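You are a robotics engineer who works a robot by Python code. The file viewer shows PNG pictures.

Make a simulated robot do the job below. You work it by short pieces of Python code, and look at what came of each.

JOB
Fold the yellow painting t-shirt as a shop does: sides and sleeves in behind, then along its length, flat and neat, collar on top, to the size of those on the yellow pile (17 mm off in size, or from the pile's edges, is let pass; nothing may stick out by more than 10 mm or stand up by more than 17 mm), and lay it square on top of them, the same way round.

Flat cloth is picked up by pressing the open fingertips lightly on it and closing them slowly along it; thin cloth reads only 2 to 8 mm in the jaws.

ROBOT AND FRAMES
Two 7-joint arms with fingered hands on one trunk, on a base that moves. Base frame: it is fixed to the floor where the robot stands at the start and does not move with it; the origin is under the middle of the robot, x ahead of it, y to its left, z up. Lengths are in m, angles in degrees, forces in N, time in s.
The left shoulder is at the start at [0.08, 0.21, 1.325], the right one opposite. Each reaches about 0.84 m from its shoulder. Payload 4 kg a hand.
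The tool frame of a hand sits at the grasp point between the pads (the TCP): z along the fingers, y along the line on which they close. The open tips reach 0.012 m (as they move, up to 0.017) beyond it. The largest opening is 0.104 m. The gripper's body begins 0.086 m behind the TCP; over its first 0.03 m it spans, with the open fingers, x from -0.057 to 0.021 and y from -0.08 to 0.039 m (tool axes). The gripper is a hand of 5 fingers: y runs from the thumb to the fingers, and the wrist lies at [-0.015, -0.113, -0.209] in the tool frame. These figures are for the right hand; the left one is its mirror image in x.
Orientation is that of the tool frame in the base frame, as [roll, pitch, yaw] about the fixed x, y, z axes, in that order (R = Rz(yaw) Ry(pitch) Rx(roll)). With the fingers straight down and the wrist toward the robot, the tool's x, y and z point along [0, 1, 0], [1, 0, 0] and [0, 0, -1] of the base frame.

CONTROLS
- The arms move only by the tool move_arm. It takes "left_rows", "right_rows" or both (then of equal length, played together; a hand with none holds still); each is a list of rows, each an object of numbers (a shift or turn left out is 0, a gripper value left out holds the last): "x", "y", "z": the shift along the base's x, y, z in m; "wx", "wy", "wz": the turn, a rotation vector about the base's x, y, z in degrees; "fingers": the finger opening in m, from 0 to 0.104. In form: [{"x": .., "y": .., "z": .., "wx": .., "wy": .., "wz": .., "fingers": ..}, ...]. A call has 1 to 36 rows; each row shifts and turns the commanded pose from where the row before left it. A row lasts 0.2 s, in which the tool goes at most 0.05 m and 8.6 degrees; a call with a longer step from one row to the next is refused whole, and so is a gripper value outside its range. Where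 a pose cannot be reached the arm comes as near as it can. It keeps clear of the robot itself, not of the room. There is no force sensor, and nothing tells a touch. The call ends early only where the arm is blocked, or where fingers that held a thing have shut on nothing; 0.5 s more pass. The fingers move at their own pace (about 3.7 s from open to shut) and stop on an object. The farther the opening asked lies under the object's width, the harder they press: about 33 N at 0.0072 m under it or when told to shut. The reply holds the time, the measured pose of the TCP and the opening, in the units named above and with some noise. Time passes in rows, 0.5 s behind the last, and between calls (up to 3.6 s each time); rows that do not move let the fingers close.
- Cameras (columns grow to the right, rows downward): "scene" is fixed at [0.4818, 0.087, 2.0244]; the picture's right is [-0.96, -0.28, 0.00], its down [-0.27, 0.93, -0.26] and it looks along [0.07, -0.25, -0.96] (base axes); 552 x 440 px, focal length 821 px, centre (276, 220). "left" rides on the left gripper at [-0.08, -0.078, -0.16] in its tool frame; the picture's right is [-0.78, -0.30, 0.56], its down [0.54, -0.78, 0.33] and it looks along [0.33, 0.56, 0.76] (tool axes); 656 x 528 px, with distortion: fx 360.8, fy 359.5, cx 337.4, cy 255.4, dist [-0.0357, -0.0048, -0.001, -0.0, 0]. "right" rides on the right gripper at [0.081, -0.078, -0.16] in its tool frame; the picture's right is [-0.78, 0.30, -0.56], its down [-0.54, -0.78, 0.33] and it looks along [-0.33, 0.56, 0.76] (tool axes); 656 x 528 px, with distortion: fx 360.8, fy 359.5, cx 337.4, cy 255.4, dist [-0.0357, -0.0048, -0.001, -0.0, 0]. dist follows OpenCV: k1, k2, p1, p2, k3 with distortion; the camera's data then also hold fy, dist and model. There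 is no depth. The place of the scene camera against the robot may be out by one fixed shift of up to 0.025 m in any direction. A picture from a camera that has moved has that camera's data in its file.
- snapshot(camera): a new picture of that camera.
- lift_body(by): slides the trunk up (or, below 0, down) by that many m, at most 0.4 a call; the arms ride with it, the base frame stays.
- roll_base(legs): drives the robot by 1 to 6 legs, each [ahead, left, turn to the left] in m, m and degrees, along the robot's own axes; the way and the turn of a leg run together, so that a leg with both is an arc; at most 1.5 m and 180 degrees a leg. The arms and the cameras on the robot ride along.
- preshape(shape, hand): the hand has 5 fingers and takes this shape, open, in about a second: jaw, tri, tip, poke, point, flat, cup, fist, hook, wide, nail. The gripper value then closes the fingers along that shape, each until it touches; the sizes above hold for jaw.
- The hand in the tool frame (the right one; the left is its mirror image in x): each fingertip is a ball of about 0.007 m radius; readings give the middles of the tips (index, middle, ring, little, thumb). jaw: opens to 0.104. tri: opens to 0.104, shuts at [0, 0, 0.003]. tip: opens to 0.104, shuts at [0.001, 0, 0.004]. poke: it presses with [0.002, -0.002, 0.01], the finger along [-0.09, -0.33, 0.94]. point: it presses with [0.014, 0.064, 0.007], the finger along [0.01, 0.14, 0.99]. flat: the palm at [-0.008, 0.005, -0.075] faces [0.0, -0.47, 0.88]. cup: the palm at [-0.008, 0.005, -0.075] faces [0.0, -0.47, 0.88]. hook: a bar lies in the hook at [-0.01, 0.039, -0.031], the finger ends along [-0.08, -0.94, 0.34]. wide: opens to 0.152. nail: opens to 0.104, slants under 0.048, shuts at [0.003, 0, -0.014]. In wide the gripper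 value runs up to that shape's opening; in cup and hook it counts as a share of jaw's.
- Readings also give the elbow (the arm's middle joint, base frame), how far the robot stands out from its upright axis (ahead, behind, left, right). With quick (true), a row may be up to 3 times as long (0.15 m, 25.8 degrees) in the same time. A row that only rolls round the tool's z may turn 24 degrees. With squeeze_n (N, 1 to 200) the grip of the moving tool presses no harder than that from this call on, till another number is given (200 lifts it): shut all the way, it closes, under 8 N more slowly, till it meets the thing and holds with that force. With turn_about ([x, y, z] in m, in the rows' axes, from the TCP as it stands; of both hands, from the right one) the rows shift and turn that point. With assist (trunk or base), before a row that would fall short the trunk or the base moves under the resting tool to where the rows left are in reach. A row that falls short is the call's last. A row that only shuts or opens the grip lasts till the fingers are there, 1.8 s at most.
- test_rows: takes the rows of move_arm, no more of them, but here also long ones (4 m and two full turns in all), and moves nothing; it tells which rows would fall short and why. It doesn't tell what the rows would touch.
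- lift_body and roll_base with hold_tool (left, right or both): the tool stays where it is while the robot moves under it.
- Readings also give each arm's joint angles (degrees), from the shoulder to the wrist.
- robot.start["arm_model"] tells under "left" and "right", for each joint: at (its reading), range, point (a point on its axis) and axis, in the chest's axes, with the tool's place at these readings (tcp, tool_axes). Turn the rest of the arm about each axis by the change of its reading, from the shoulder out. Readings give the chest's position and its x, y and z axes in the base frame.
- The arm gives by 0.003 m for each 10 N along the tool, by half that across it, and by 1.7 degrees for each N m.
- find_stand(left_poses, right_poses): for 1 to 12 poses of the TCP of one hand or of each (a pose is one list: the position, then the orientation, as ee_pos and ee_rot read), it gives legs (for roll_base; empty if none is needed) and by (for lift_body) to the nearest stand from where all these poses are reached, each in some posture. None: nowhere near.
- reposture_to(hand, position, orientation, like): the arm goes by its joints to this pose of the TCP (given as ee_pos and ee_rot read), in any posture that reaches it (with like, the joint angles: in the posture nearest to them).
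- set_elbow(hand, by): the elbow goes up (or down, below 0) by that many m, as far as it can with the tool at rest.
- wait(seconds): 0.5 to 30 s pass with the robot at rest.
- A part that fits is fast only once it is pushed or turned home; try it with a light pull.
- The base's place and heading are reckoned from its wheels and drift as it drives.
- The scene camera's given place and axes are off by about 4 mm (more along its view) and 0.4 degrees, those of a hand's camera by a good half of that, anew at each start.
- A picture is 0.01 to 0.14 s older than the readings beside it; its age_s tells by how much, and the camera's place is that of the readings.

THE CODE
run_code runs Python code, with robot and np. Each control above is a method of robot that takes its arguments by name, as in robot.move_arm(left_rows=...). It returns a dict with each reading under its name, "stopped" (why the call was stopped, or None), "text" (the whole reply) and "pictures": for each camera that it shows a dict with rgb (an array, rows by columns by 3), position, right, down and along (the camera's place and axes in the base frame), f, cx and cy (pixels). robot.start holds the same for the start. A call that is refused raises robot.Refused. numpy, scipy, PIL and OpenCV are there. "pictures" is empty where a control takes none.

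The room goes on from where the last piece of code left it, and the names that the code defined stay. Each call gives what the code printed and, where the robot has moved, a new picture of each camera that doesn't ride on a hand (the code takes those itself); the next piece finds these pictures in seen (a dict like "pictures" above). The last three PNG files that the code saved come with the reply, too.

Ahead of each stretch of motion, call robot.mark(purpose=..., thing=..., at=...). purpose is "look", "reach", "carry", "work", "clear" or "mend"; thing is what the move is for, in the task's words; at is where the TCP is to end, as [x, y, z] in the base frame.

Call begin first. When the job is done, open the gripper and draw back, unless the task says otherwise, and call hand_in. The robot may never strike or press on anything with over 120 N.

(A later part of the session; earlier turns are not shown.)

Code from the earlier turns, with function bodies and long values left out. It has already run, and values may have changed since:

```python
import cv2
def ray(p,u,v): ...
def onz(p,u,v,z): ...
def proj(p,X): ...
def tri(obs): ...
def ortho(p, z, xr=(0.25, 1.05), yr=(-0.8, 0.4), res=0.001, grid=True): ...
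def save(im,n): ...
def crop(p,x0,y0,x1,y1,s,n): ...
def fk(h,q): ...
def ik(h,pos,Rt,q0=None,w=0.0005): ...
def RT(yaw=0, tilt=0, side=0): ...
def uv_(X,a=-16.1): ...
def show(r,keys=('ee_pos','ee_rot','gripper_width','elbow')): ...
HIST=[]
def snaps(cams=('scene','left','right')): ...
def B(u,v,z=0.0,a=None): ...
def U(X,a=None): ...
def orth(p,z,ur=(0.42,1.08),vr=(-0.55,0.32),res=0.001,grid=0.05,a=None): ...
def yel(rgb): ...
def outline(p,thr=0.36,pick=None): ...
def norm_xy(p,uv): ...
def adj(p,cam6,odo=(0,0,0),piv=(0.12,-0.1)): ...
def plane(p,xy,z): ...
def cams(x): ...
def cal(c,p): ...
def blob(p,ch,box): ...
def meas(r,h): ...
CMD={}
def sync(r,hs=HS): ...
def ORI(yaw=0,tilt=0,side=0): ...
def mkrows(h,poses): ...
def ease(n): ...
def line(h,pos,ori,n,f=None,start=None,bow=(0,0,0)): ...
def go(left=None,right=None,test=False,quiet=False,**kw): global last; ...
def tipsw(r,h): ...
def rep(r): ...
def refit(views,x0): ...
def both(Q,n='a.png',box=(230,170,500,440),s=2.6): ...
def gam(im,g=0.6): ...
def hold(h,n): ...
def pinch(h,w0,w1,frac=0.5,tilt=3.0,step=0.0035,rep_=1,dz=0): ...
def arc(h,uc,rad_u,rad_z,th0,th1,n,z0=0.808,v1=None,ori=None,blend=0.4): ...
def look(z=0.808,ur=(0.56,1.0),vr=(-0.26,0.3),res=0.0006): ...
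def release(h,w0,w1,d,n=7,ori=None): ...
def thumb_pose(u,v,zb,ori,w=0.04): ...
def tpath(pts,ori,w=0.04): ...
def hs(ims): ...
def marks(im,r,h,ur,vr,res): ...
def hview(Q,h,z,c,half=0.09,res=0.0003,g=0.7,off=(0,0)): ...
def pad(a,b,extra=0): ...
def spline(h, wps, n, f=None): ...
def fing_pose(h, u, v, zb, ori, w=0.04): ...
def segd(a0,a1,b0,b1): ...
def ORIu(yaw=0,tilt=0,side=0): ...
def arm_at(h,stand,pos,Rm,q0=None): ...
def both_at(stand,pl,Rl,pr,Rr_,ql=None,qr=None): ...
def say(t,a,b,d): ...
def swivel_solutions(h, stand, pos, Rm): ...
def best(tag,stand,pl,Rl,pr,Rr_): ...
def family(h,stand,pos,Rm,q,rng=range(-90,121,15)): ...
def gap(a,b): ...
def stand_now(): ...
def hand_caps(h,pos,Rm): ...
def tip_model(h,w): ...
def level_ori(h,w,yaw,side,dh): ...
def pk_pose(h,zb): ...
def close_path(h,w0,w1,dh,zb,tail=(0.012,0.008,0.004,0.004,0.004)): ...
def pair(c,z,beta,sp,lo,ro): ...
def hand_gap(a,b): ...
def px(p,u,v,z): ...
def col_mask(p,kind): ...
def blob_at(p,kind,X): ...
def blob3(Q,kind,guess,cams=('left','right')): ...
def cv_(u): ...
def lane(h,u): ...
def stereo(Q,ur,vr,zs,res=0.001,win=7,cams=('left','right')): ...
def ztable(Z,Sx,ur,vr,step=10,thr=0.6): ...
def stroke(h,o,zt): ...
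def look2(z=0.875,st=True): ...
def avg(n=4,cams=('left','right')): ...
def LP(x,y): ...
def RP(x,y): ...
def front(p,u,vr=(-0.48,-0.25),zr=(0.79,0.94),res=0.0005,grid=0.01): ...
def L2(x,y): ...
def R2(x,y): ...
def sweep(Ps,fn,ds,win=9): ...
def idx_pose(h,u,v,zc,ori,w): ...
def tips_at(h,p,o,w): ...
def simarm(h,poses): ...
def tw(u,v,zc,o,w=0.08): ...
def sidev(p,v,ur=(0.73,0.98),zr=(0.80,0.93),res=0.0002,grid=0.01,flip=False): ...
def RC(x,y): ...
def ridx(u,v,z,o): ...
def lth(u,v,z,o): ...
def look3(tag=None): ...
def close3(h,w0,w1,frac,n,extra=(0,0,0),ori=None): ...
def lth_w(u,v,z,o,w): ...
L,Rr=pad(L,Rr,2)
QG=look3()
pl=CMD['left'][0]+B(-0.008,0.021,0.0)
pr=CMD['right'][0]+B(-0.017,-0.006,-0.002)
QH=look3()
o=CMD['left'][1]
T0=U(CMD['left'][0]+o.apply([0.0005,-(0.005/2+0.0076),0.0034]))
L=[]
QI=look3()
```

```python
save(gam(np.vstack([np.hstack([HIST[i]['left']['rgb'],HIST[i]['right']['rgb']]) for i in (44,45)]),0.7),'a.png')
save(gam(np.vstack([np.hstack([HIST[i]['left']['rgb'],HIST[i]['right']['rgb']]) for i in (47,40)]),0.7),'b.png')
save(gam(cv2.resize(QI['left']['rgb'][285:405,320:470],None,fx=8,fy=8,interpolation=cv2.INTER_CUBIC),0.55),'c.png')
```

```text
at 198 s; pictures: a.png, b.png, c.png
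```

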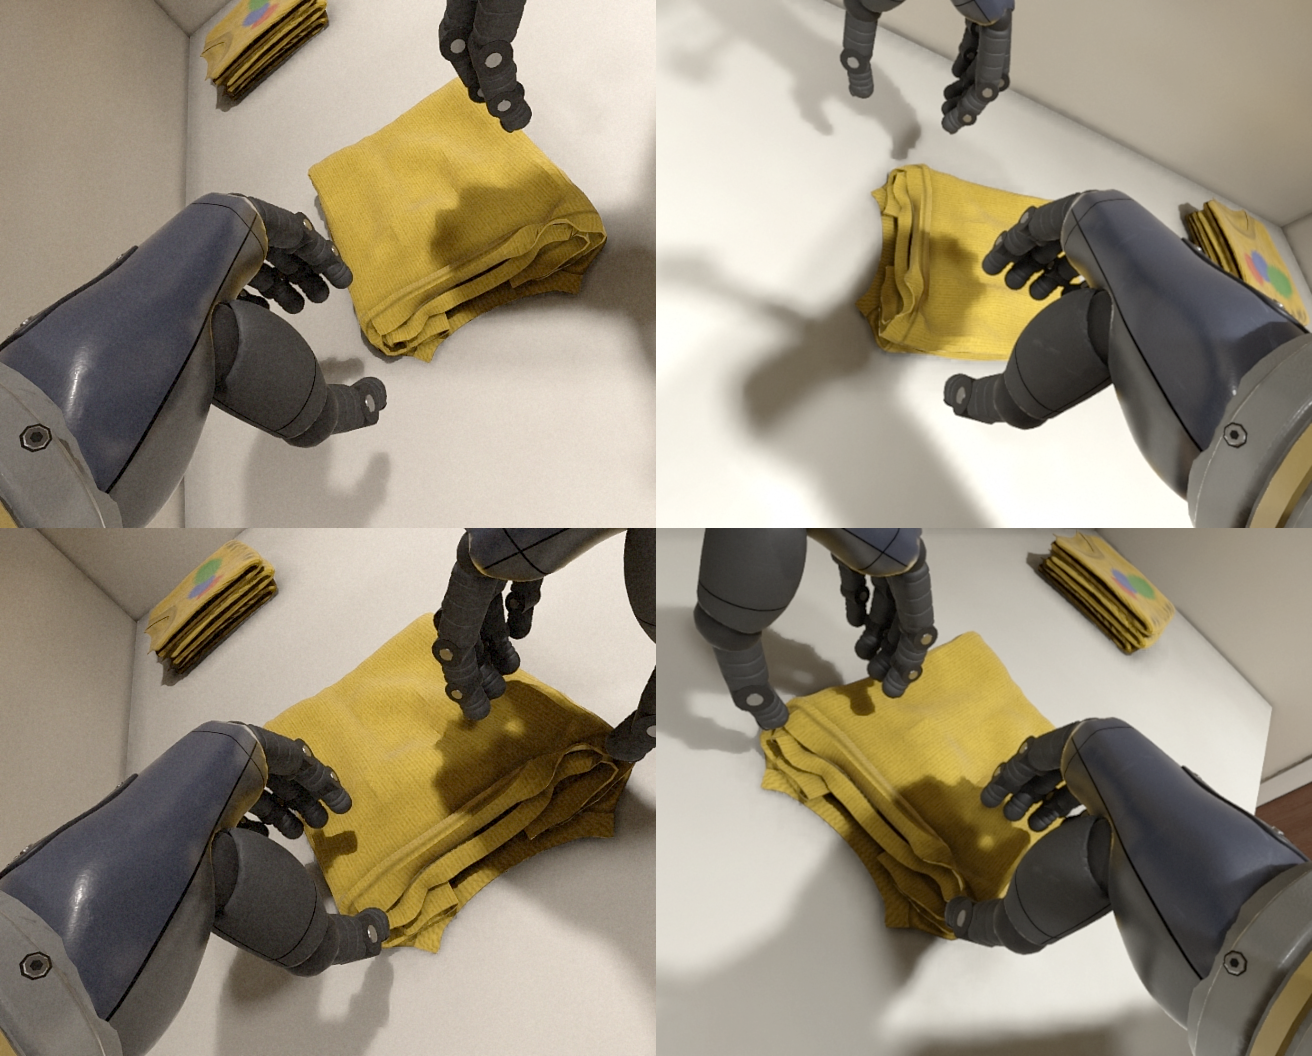

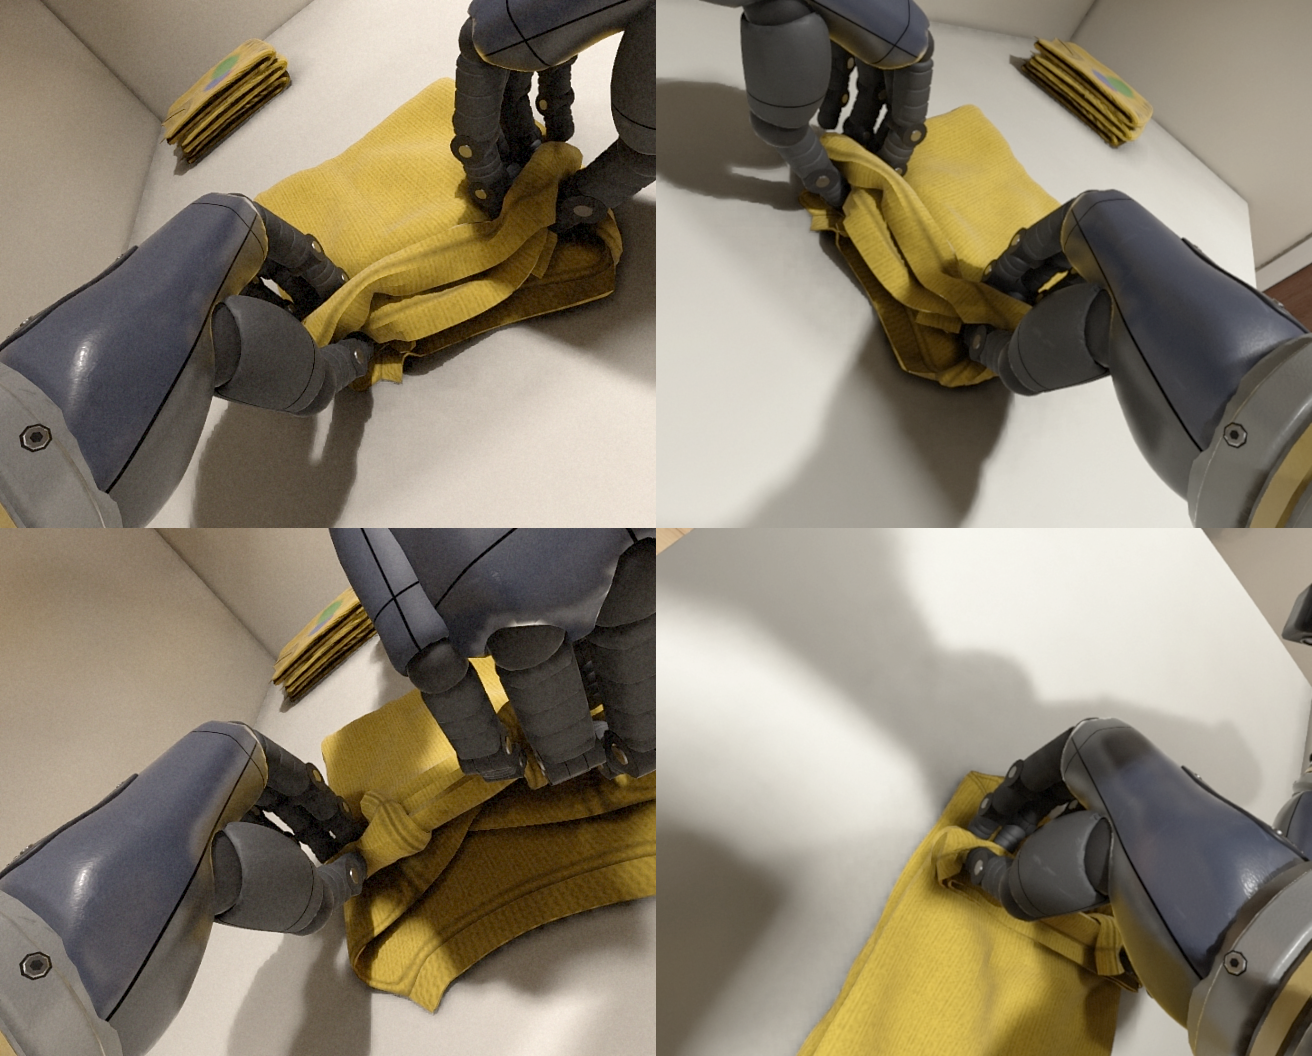

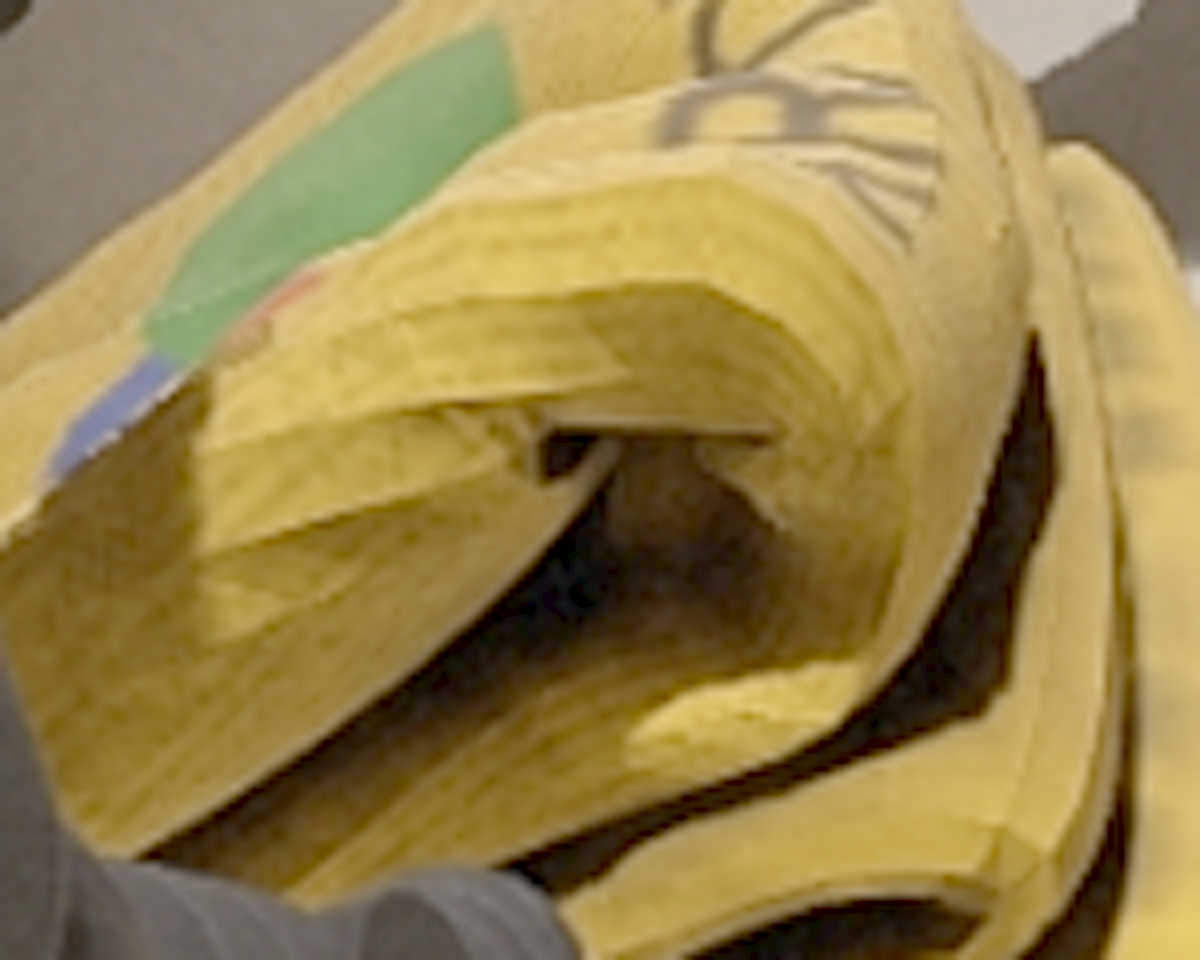

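```python
for nm,o in (('table fold corner A',[(cal('left',HIST[44]['left']),458,78),(cal('left',HIST[45]['left']),431,85),(cal('right',HIST[45]['right']),319,104),(cal('left',HIST[47]['left']),446,78),(cal('right',HIST[47]['right']),315,105)]),('corner B',[(cal('left',HIST[44]['left']),310,170),(cal('left',HIST[45]['left']),266,196),(cal('left',HIST[47]['left']),257,196)])):
    X,e=tri(o); print(nm,U(X).round(4),e)
robot.mark(purpose="work",thing="fold of the yellow t-shirt, pressed flat",at=[float(x) for x in B(0.78,-0.31,0.81)])
r=robot.preshape(shape='flat',hand='left'); last=r
print(r['left_fingertips'],r['left_gripper_width'],U(np.array(r['left_ee_pos'])).round(4),r['stopped'])
Q=avg(2,('left','right','scene'))
save(gam(np.hstack([Q['left']['rgb'],Q['right']['rgb']]),0.6),'a.png')
save(gam(cv2.resize(Q['scene']['rgb'][0:200,120:380],None,fx=4,fy=4,interpolation=cv2.INTER_CUBIC),0.7),'b.png')
```

```text
table fold corner A [0.7551 0.2118 0.9447] [0.0321, 0.0086, 0.0154, 0.0222, 0.0239]
corner B [0.8411 0.0395 0.8428] [0.0026, 0.0011, 0.0023]
[[-0.0116, 0.0931, -0.0214], [0.0098, 0.1038, -0.0157], [0.032, 0.0914, -0.0167], [0.0523, 0.0721, -0.031], [-0.0476, 0.053, -0.0464]] 0.0959 [ 0.7682 -0.2616  0.9093] None
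at 199 s; pictures: scene, a.png, b.png
```

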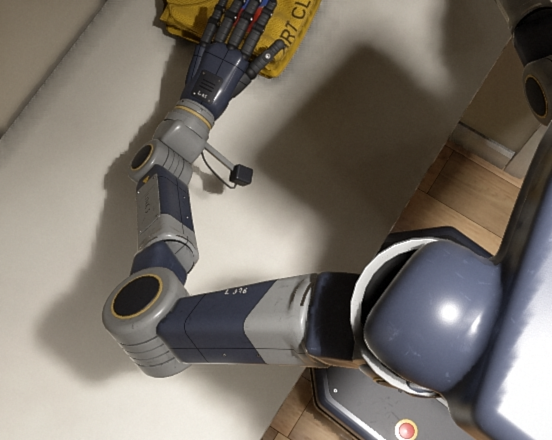

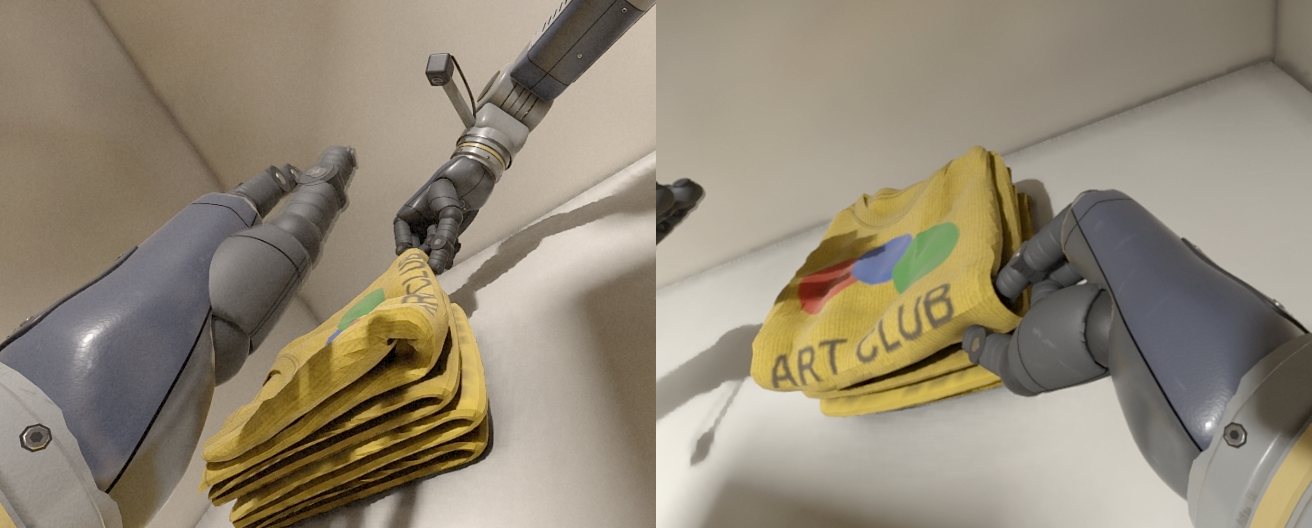

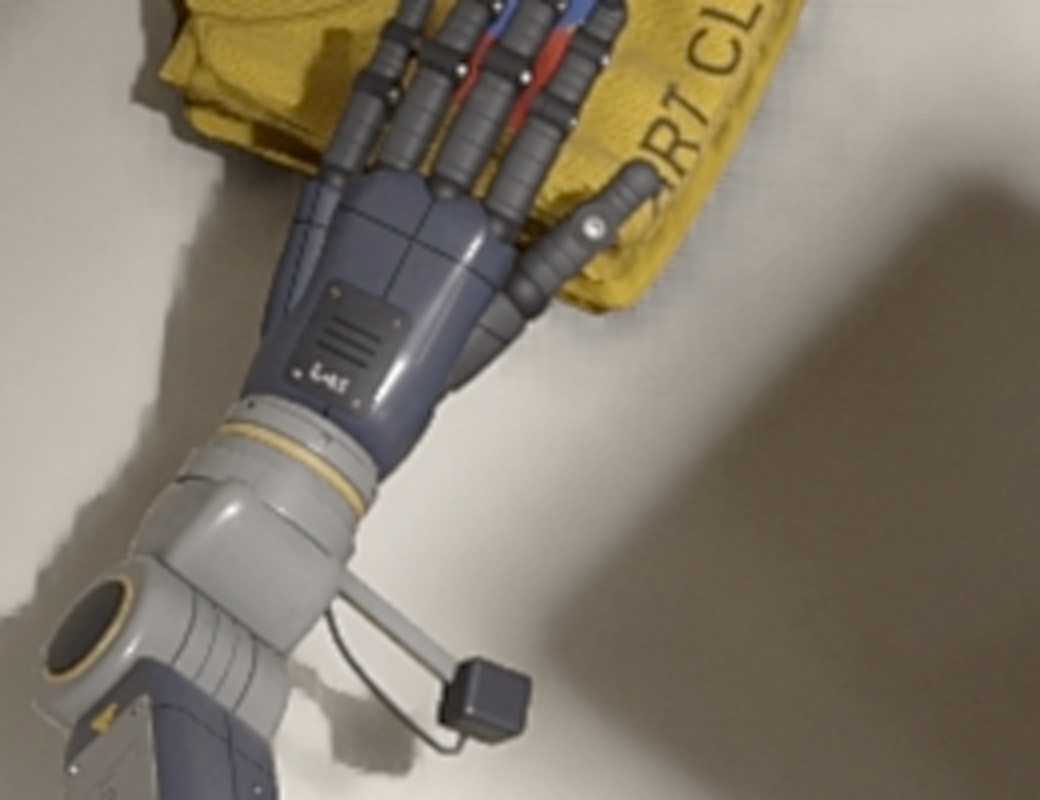

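```python
FT=np.array(last['left_fingertips'])
for s in (-4,0,4):
    o=ORI(-86,37,s); print(s,o.apply(FT)[:,2].round(4))
oF=ORI(-86,37,4) if np.ptp(ORI(-86,37,4).apply(FT)[:4,2])<np.ptp(ORI(-86,37,-4).apply(FT)[:4,2]) else ORI(-86,37,-4)
zt=0.8725+0.007-oF.apply(FT)[:4,2].mean(); print(zt)
L=spline('left',[((0.767,-0.288,zt+0.052),ORI(-86,40,0)),((0.766,-0.294,zt+0.018),oF),((0.765,-0.294,zt),oF)],12)
print([U(L[-1][0]+oF.apply(f)).round(3) for f in FT]); print(simarm('left',L)[-1], min(hand_gap(a,CMD['right']) for a in L))
t=go(L,None,test=True)
```

```text
-4 [0.0737 0.0744 0.0665 0.0652 0.0715]
0 [0.0731 0.075  0.0683 0.0681 0.069 ]
4 [0.0724 0.0755 0.0701 0.071  0.0662]
0.8072376181555455
[array([ 0.756, -0.357,  0.88 ]), array([ 0.779, -0.366,  0.883]), array([ 0.8  , -0.353,  0.877]), array([ 0.817, -0.327,  0.878]), array([ 0.716, -0.314,  0.873])]
(array([  16.,   49., -114.,   42.,   19.,   39.,   34.]), array([0.625, 0.105, 1.11 ]), array([ 0.75 , -0.078,  0.906])) 0.15903101235101055
every row is in reach
left fingertips at the last pose, as now bent (base frame): [[0.652, -0.52, 0.884], [0.674, -0.534, 0.887], [0.697, -0.527, 0.888], [0.722, -0.505, 0.885], [0.631, -0.471, 0.877]]
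at 203 s; pictures: scene
```

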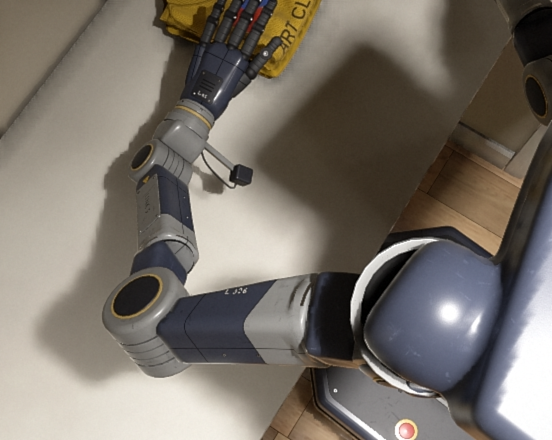

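```python
s=robot.snapshot(camera='left'); print([k for k in s if 'finger' in k])
if 'left_fingertips' in s: FT=np.array(s['left_fingertips'])
else:
    Wt=np.array(t['left fingertips at the last pose, as now bent (base frame)']); FT=oF.inv().apply(Wt-L[-1][0])
print(FT.round(4))
for tl in (32,34,37):
    for sd in (-4,0,4): print(tl,sd,ORI(-86,tl,sd).apply(FT)[:,2].round(4),'mcp',ORI(-86,tl,sd).apply([[-0.008,0.028,-0.074],[0.04,0.022,-0.078]])[:,2].round(4))
save(gam(s['pictures']['left']['rgb'],0.6),'a.png')
```

```text
[]
[[-0.0134  0.095  -0.0255]
 [ 0.0102  0.105  -0.0201]
 [ 0.0322  0.0972 -0.0257]
 [ 0.0542  0.0748 -0.0373]
 [-0.0405  0.0549 -0.0489]]
32 -4 [0.0727 0.072  0.0713 0.068  0.0729] mcp [0.0779 0.0753]
32 0 [0.072  0.0727 0.0733 0.0713 0.0706] mcp [0.0776 0.0778]
32 4 [0.0711 0.0732 0.0752 0.0744 0.0681] mcp [0.077 0.08 ]
34 -4 [0.075  0.0747 0.0737 0.0696 0.0735] mcp [0.0773 0.0745]
34 0 [0.0743 0.0754 0.0757 0.0728 0.0713] mcp [0.077 0.077]
34 4 [0.0735 0.0759 0.0775 0.0758 0.0688] mcp [0.0764 0.0791]
37 -4 [0.0783 0.0786 0.0772 0.0717 0.0743] mcp [0.0763 0.0732]
37 0 [0.0776 0.0792 0.079  0.0748 0.0721] mcp [0.0759 0.0755]
37 4 [0.0768 0.0798 0.0808 0.0778 0.0698] mcp [0.0754 0.0776]
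at 203 s; pictures: a.png
```

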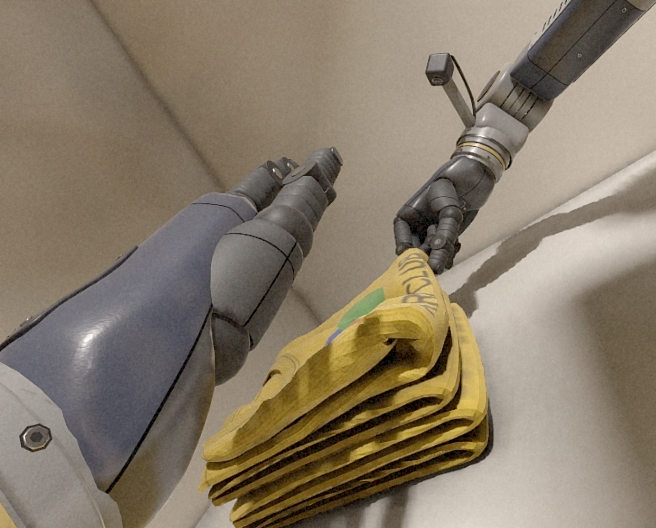

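```python
oF=ORI(-86,33,0); zt=0.8045
L=spline('left',[((0.768,-0.287,zt+0.054),ORI(-86,38,0)),((0.767,-0.293,zt+0.019),oF),((0.766,-0.293,zt),oF)],12)
r=go(L,None)
QJ=avg(3,('left','right','scene'))
save(gam(cv2.resize(np.hstack([QJ['left']['rgb'][50:378,180:600],QJ['right']['rgb'][120:448,30:430]]),None,fx=1.9,fy=1.9,interpolation=cv2.INTER_CUBIC),0.6),'b.png')
```

```text
stopped None t 205.4 out [0.56, 0.27, 0.36, 0.45] chest z 1.2999
  left uvz [ 0.7647 -0.291   0.8049] err mm [-1.3  2.   0.4] rot err [-0.   0.  -0.2] w 0.0959 elb [0.64 0.1  1.13]
     tips [[-0.0126, 0.0962, -0.024], [0.0106, 0.1059, -0.0188], [0.0331, 0.0983, -0.0243], [0.0548, 0.0756, -0.0357], [-0.0403, 0.056, -0.0466]] low [0.8704 0.8713 0.8718 0.869  0.8675]
  right uvz [ 0.7509 -0.4374  0.877 ] err mm [-1.   1.   0.3] rot err [ 0.  -0.  -0.1] w 0.0055 elb [ 0.35 -0.39  1.  ]
     tips [[0.0023, 0.0053, 0.0042], [-0.008, -0.003, -0.0574], [-0.0248, -0.0039, -0.066], [-0.0366, -0.0056, -0.0701], [0.0, -0.0097, 0.0015]] low [0.8701 0.8899 0.8791 0.8706 0.8693]
at 205 s; pictures: scene, b.png
```

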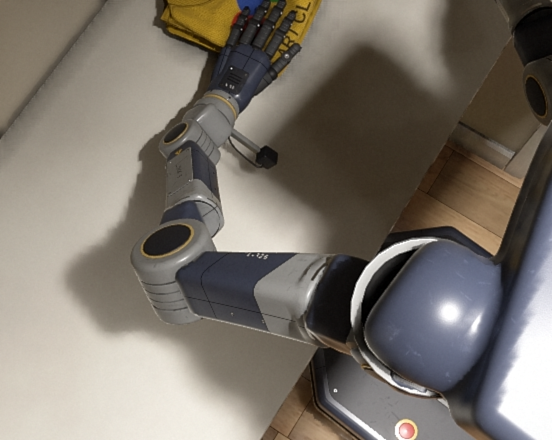

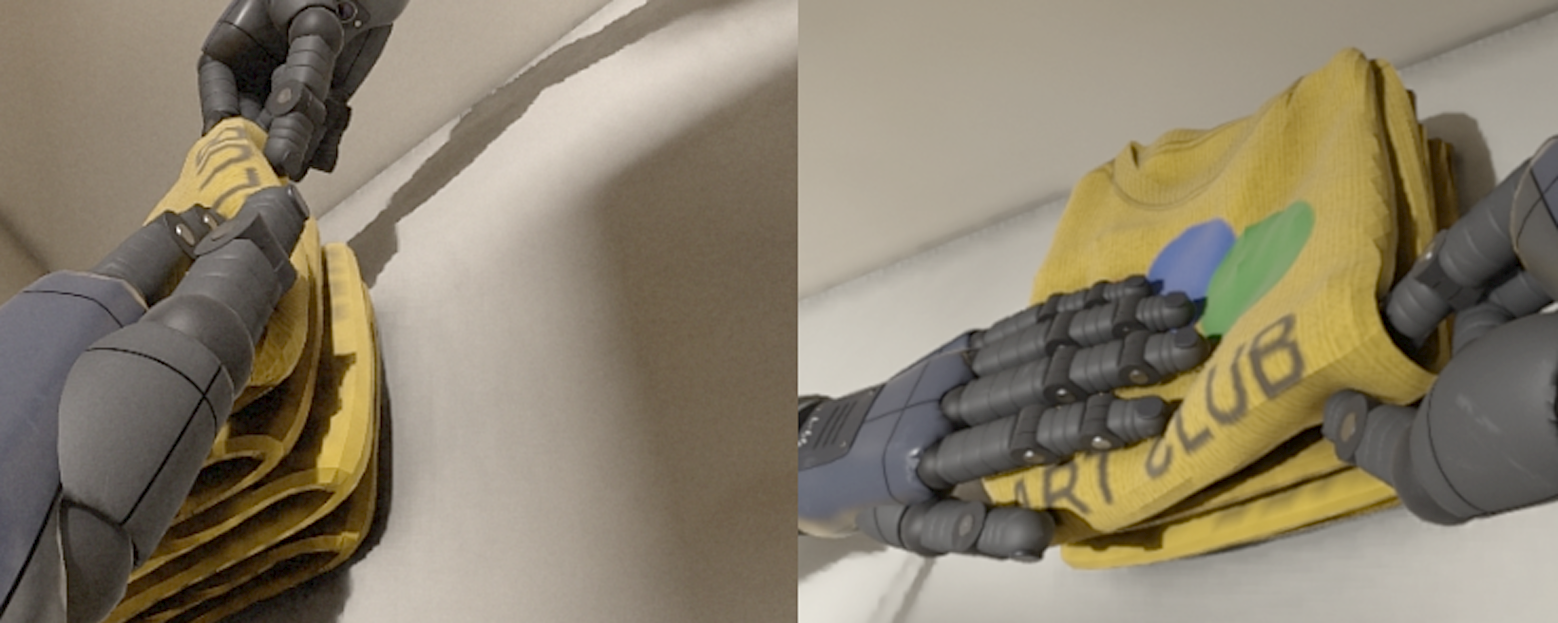

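```python
o=CMD['right'][1]
def ridx_w(u,v,z,o,w): return B(u,v,z)-o.apply([0.0015,w/2+0.0053,0.004])
I0=U(CMD['right'][0]+o.apply([0.0015,0.004/2+0.0053,0.004])); print(I0)
Rr=hold('right',2)
for i,w in enumerate((0.014,0.020,0.026,0.032,0.038)):
    t=(i+1)/5; Rr.append((ridx_w(I0[0]+0.003*t,I0[1],I0[2]-0.003*t,o,w),o,w))
for i,t in enumerate(ease(7)):
    w=0.038+0.02*(i+1)/7; Rr.append((ridx_w(I0[0]+0.003+0.004*t,I0[1]-0.038*t,I0[2]-0.003+0.003*t,o,w),o,float(w)))
L=line('left',CMD['left'][0]+[0,0,-0.0025],None,2); L,Rr=pad(L,Rr)
print(simarm('right',Rr)[-1])
robot.mark(purpose="clear",thing="right side of the yellow t-shirt's fold",at=[float(x) for x in Rr[-1][0]])
r=go(L,Rr)
QK=avg(3,('left','right','scene'))
save(gam(cv2.resize(np.hstack([QK['left']['rgb'][50:378,180:600],QK['right']['rgb'][120:448,10:410]]),None,fx=1.9,fy=1.9,interpolation=cv2.INTER_CUBIC),0.6),'b.png')
```

```text
[ 0.76007782 -0.43659868  0.87612404]
(array([ 53.,  12., -16.,  66.,  74., -74., -24.]), array([ 0.358, -0.402,  1.003]), array([ 0.566, -0.615,  0.962]))
stopped None t 208.7 out [0.56, 0.27, 0.36, 0.48] chest z 1.2999
  left uvz [ 0.7645 -0.2909  0.8022] err mm [-1.5  2.1  0.2] rot err [-0.   0.  -0.2] w 0.0959 elb [0.64 0.1  1.12]
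     tips [[-0.0126, 0.0962, -0.024], [0.0106, 0.1059, -0.0188], [0.0331, 0.0983, -0.0243], [0.0555, 0.075, -0.0368], [-0.0403, 0.056, -0.0466]] low [0.8677 0.8686 0.8691 0.8669 0.8648]
  right uvz [ 0.7317 -0.4673  0.8769] err mm [-1.4  0.7  0.2] rot err [ 0.  -0.  -0.2] w 0.0567 elb [ 0.36 -0.4   1.  ]
     tips [[0.0001, 0.036, 0.0038], [-0.0081, -0.0035, -0.0468], [-0.0247, -0.0066, -0.0559], [-0.0363, -0.0094, -0.0627], [-0.0003, -0.0365, 0.0027]] low [0.8682 0.8847 0.8743 0.8673 0.8684]
at 209 s; pictures: scene, b.png
```

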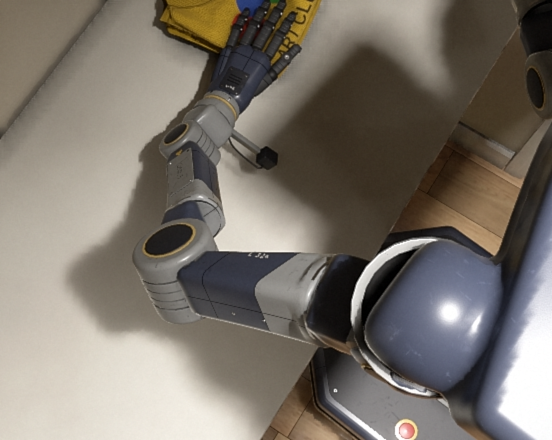

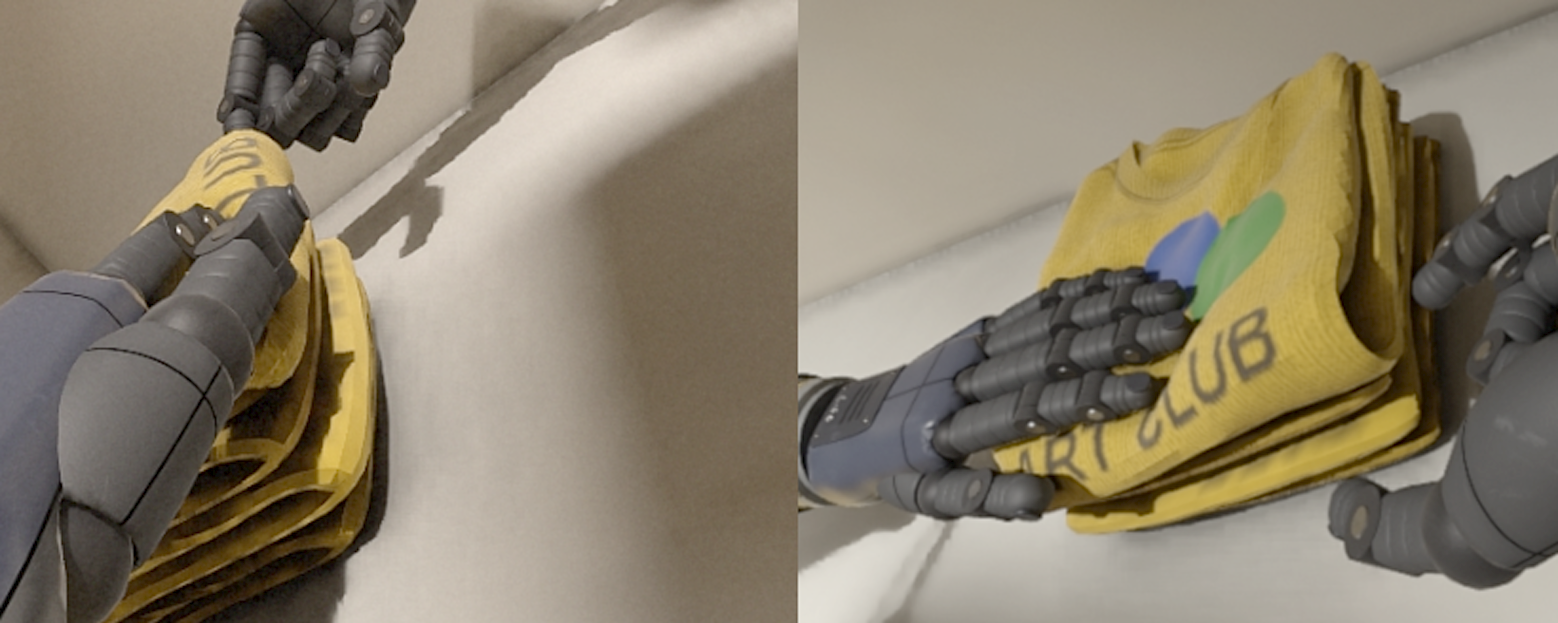

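```python
robot.mark(purpose="work",thing="fold of the yellow t-shirt, pressed flat",at=[float(x) for x in B(0.77,-0.37,0.80)])
L=line('left',CMD['left'][0]+[0,0,-0.005],None,3); L+= [L[-1]]*2
r=go(L,None)
print(r['left_fingertips'])
```

```text
stopped None t 210.2 out [0.56, 0.27, 0.35, 0.48] chest z 1.2999
  left uvz [ 0.7648 -0.2913  0.7971] err mm [-1.2  1.7  0.1] rot err [-0.  -0.1 -0.1] w 0.0959 elb [0.64 0.09 1.12]
     tips [[-0.0126, 0.0962, -0.024], [0.0106, 0.1059, -0.0188], [0.0331, 0.0983, -0.0243], [0.0551, 0.0773, -0.0405], [-0.0403, 0.056, -0.0466]] low [0.8626 0.8636 0.8641 0.8663 0.8596]
  right uvz [ 0.7319 -0.4672  0.8768] err mm [-1.2  0.9  0.1] rot err [ 0.   0.1 -0.1] w 0.0567 elb [ 0.36 -0.4   1.  ]
     tips [[0.0001, 0.036, 0.0038], [-0.0081, -0.0035, -0.0468], [-0.0247, -0.0066, -0.0559], [-0.0363, -0.0094, -0.0627], [-0.0003, -0.0365, 0.0027]] low [0.868  0.8846 0.8742 0.8672 0.8683]
[[-0.0126, 0.0962, -0.024], [0.0106, 0.1059, -0.0188], [0.0331, 0.0983, -0.0243], [0.0551, 0.0773, -0.0405], [-0.0403, 0.056, -0.0466]]
at 210 s; pictures: scene
```

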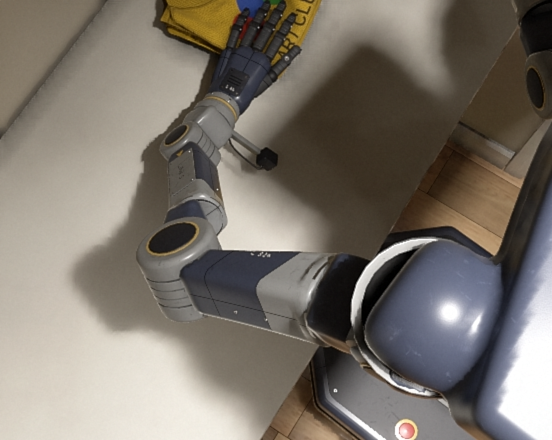

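```python
oF2=ORI(-86,29,0)
L=spline('left',[((0.766,-0.296,0.835),oF),((0.768,-0.325,0.872),ORI(-86,31,0)),((0.772,-0.365,0.878),oF2)],8)
print(simarm('left',L)[-1], min(hand_gap(a,CMD['right']) for a in L))
r=go(L,None)
QL=avg(3,('left','right','scene'))
save(gam(cv2.resize(np.hstack([QL['left']['rgb'][200:528,130:550],QL['right']['rgb'][120:448,10:410]]),None,fx=1.9,fy=1.9,interpolation=cv2.INTER_CUBIC),0.6),'b.png')
save(sidev(cal('left',QL['left']),-0.275,ur=(0.71,0.96)),'a.png')
print(U(QL['left']['position']))
```

```text
(array([   5.,   65., -118.,   51.,   19.,   24.,   54.]), array([0.674, 0.059, 1.183]), array([ 0.773, -0.164,  1.006])) 0.12245605430032461
stopped None t 212.6 out [0.58, 0.27, 0.33, 0.48] chest z 1.2999
  left uvz [ 0.7708 -0.3638  0.8786] err mm [-1.2  1.2  0.6] rot err [-0.4  0.3 -0.2] w 0.0959 elb [0.67 0.06 1.18]
     tips [[-0.0126, 0.0962, -0.024], [0.0106, 0.1059, -0.0188], [0.0331, 0.0983, -0.0243], [0.0552, 0.0755, -0.0363], [-0.0403, 0.056, -0.0466]] low [0.9398 0.9399 0.9409 0.9401 0.9398]
  right uvz [ 0.7319 -0.4675  0.8767] err mm [-1.3  0.6  0. ] rot err [ 0.   0.1 -0.1] w 0.0567 elb [ 0.36 -0.4   1.  ]
     tips [[0.0001, 0.036, 0.0038], [-0.0081, -0.0035, -0.0468], [-0.0247, -0.0066, -0.0559], [-0.0363, -0.0094, -0.0627], [-0.0003, -0.0365, 0.0027]] low [0.8679 0.8845 0.8741 0.8671 0.8682]
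[ 0.68108088 -0.2239234   0.9794    ]
at 213 s; pictures: scene, b.png, a.png
```

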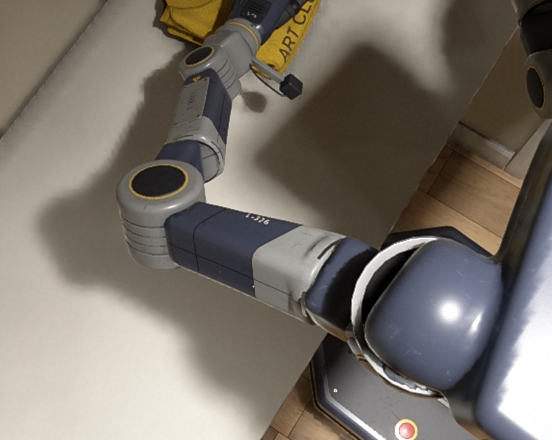

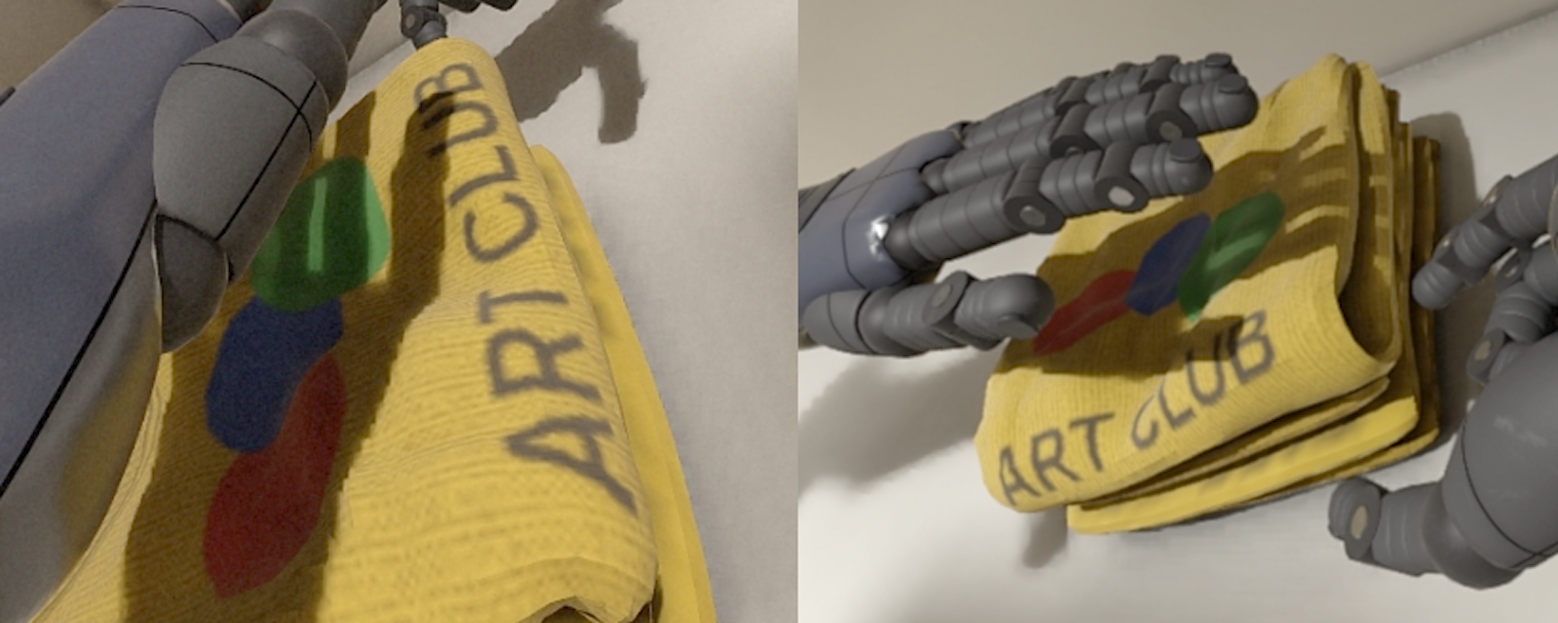

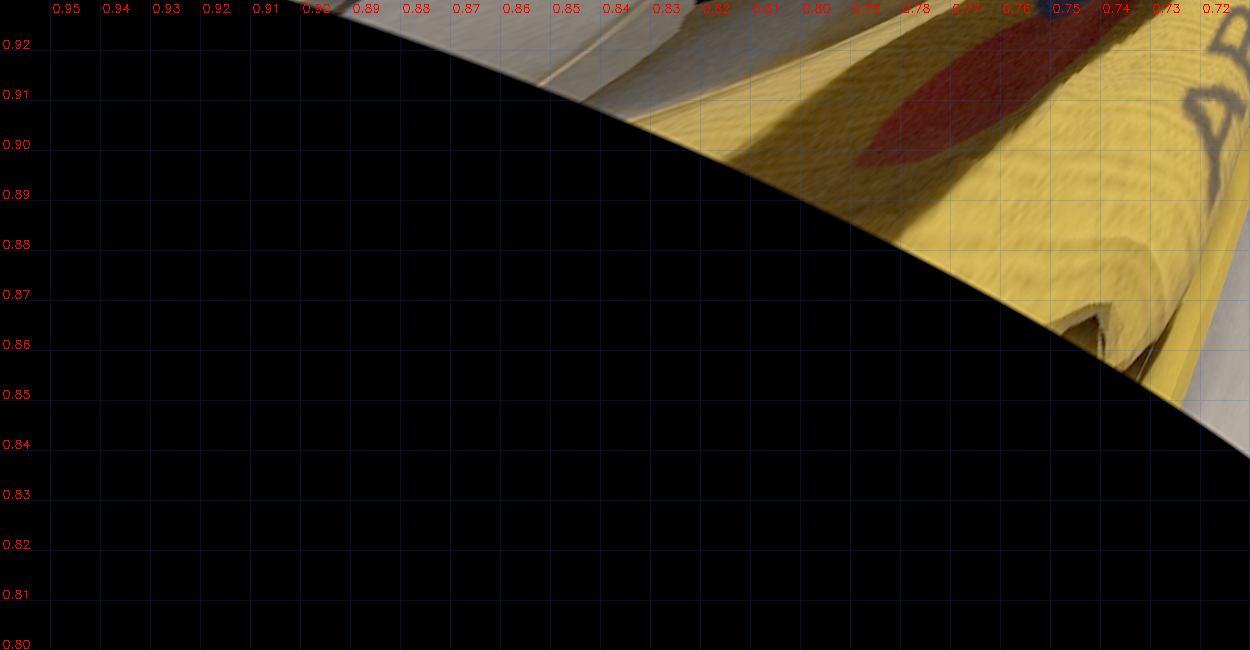

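```python
def P3(Q): return {h:cal(h,Q[h]) for h in Q}
PL=P3(QL); PI=P3(QI)
def c19(p,x0,y0,x,y,s=1.9): return (p,x0+(x+0.5)/s-0.5,y0+(y+0.5)/s-0.5)
a=lambda x,y:c19(PL['left'],130,200,x,y); b=lambda x,y:c19(PL['right'],10,120,x-798,y)
for n,o in [('A top',[a(507,447),b(1003,452)]),('A bl',[a(630,500),b(1008,503)]),('R tl',[a(497,387),b(1040,444)]),('T tl',[a(487,333),b(1073,430)]),('T tr',[a(482,295),b(1113,416)]),('T b',[a(583,298),b(1103,468)]),('L top',[a(448,175),b(1163,385)]),('L corner',[a(520,175),b(1187,422)]),('B tl',[a(420,95),b(1232,328)]),('B bl',[a(480,92),b(1245,378)])]:
    X,e=tri(o); print(n,U(X).round(4),e)
ur=(0.72,0.84); vr=(-0.46,-0.26)
D,Sx=sweep([PL['left'],PL['right']],lambda p,z:orth(p,z,ur,vr,0.001,0),np.arange(0.855,0.915,0.001)); ztable(D,Sx,ur,vr,10,0.55)
save(hs([gam(orth(PL[h],0.885,(0.70,1.0),(-0.48,-0.23),0.0005,0.02),0.65) for h in ('left','right','scene')]),'c.png')
save(np.vstack([gam(cv2.resize(Q_['right']['rgb'][230:420,x0:x0+280],None,fx=3.5,fy=3.5,interpolation=cv2.INTER_CUBIC),0.6) for Q_,x0 in((QI,70),(QL,80))]),'a.png')
```

```text
A top [ 0.7421 -0.2969  0.8775] [0.0009, 0.0009]
A bl [ 0.7284 -0.2902  0.8624] [0.0002, 0.0002]
R tl [ 0.7447 -0.3118  0.8743] [0.0015, 0.0015]
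T tl [ 0.7475 -0.3268  0.8734] [0.001, 0.001]
T tr [ 0.7512 -0.342   0.8699] [0.0004, 0.0004]
T b [ 0.7321 -0.3373  0.8618] [0.002, 0.002]
L top [ 0.751  -0.3758  0.8816] [0.0019, 0.0019]
L corner [ 0.739  -0.3801  0.8689] [0.0011, 0.0011]
B tl [ 0.7568 -0.4107  0.8908] [0.0005, 0.0005]
B bl [ 0.7422 -0.4121  0.8806] [0.0005, 0.0005]
  u \ v -265 -275 -285 -295 -305 -315 -325 -335 -345 -355 -365 -375 -385 -395 -405 -415 -425 -435 -445 -455
0.835      .    .  894  895  874  873  914  874    .  883  880  881  881    .  906  876    .    .  914    .
0.825      .    .  902  894  874  872  871  871    .  884  878    .  879  880  879    .    .  870    .    .
0.815      .    .    .  904  905  905    .    .    .    .  877    .  883  883  885  885    .  888    .    .
0.805      .  863  896  905  912    .    .    .  877  876  876  877  879  883  886  878  887  889    .  913
0.795      .    .    .  880  879  879    .    .  875  874  873  877  881  883  886  886  887  887    .  882
0.785      .    .    .  883  883  883  883  874  875  870  871  875  872  886  886  888  888  882    .    .
0.775      .  883  880  885  883  883  883  882  877  871  871  875  876  884  886  888  886  884  865  892
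0.765    880    .  879  884  883  883  882  881  873  871  876  878  880  885  887  895  889  889  889    .
0.755    877  877    .  891  887  884  882  873  870  876  888  887  884  890  888  888    .  889    .  894
0.745      .    .    .    .    .  875    .    .    .    .  889  886  896  893    .    .  861  862  863    .
0.735      .  885    .    .    .    .    .    .  878  897    .  895  895    .    .    .  912    .    .    .
0.725      .  890    .    .    .    .  894    .    .    .    .  915  911  906    .  913  912    .    .    .
at 213 s; pictures: c.png, a.png
```

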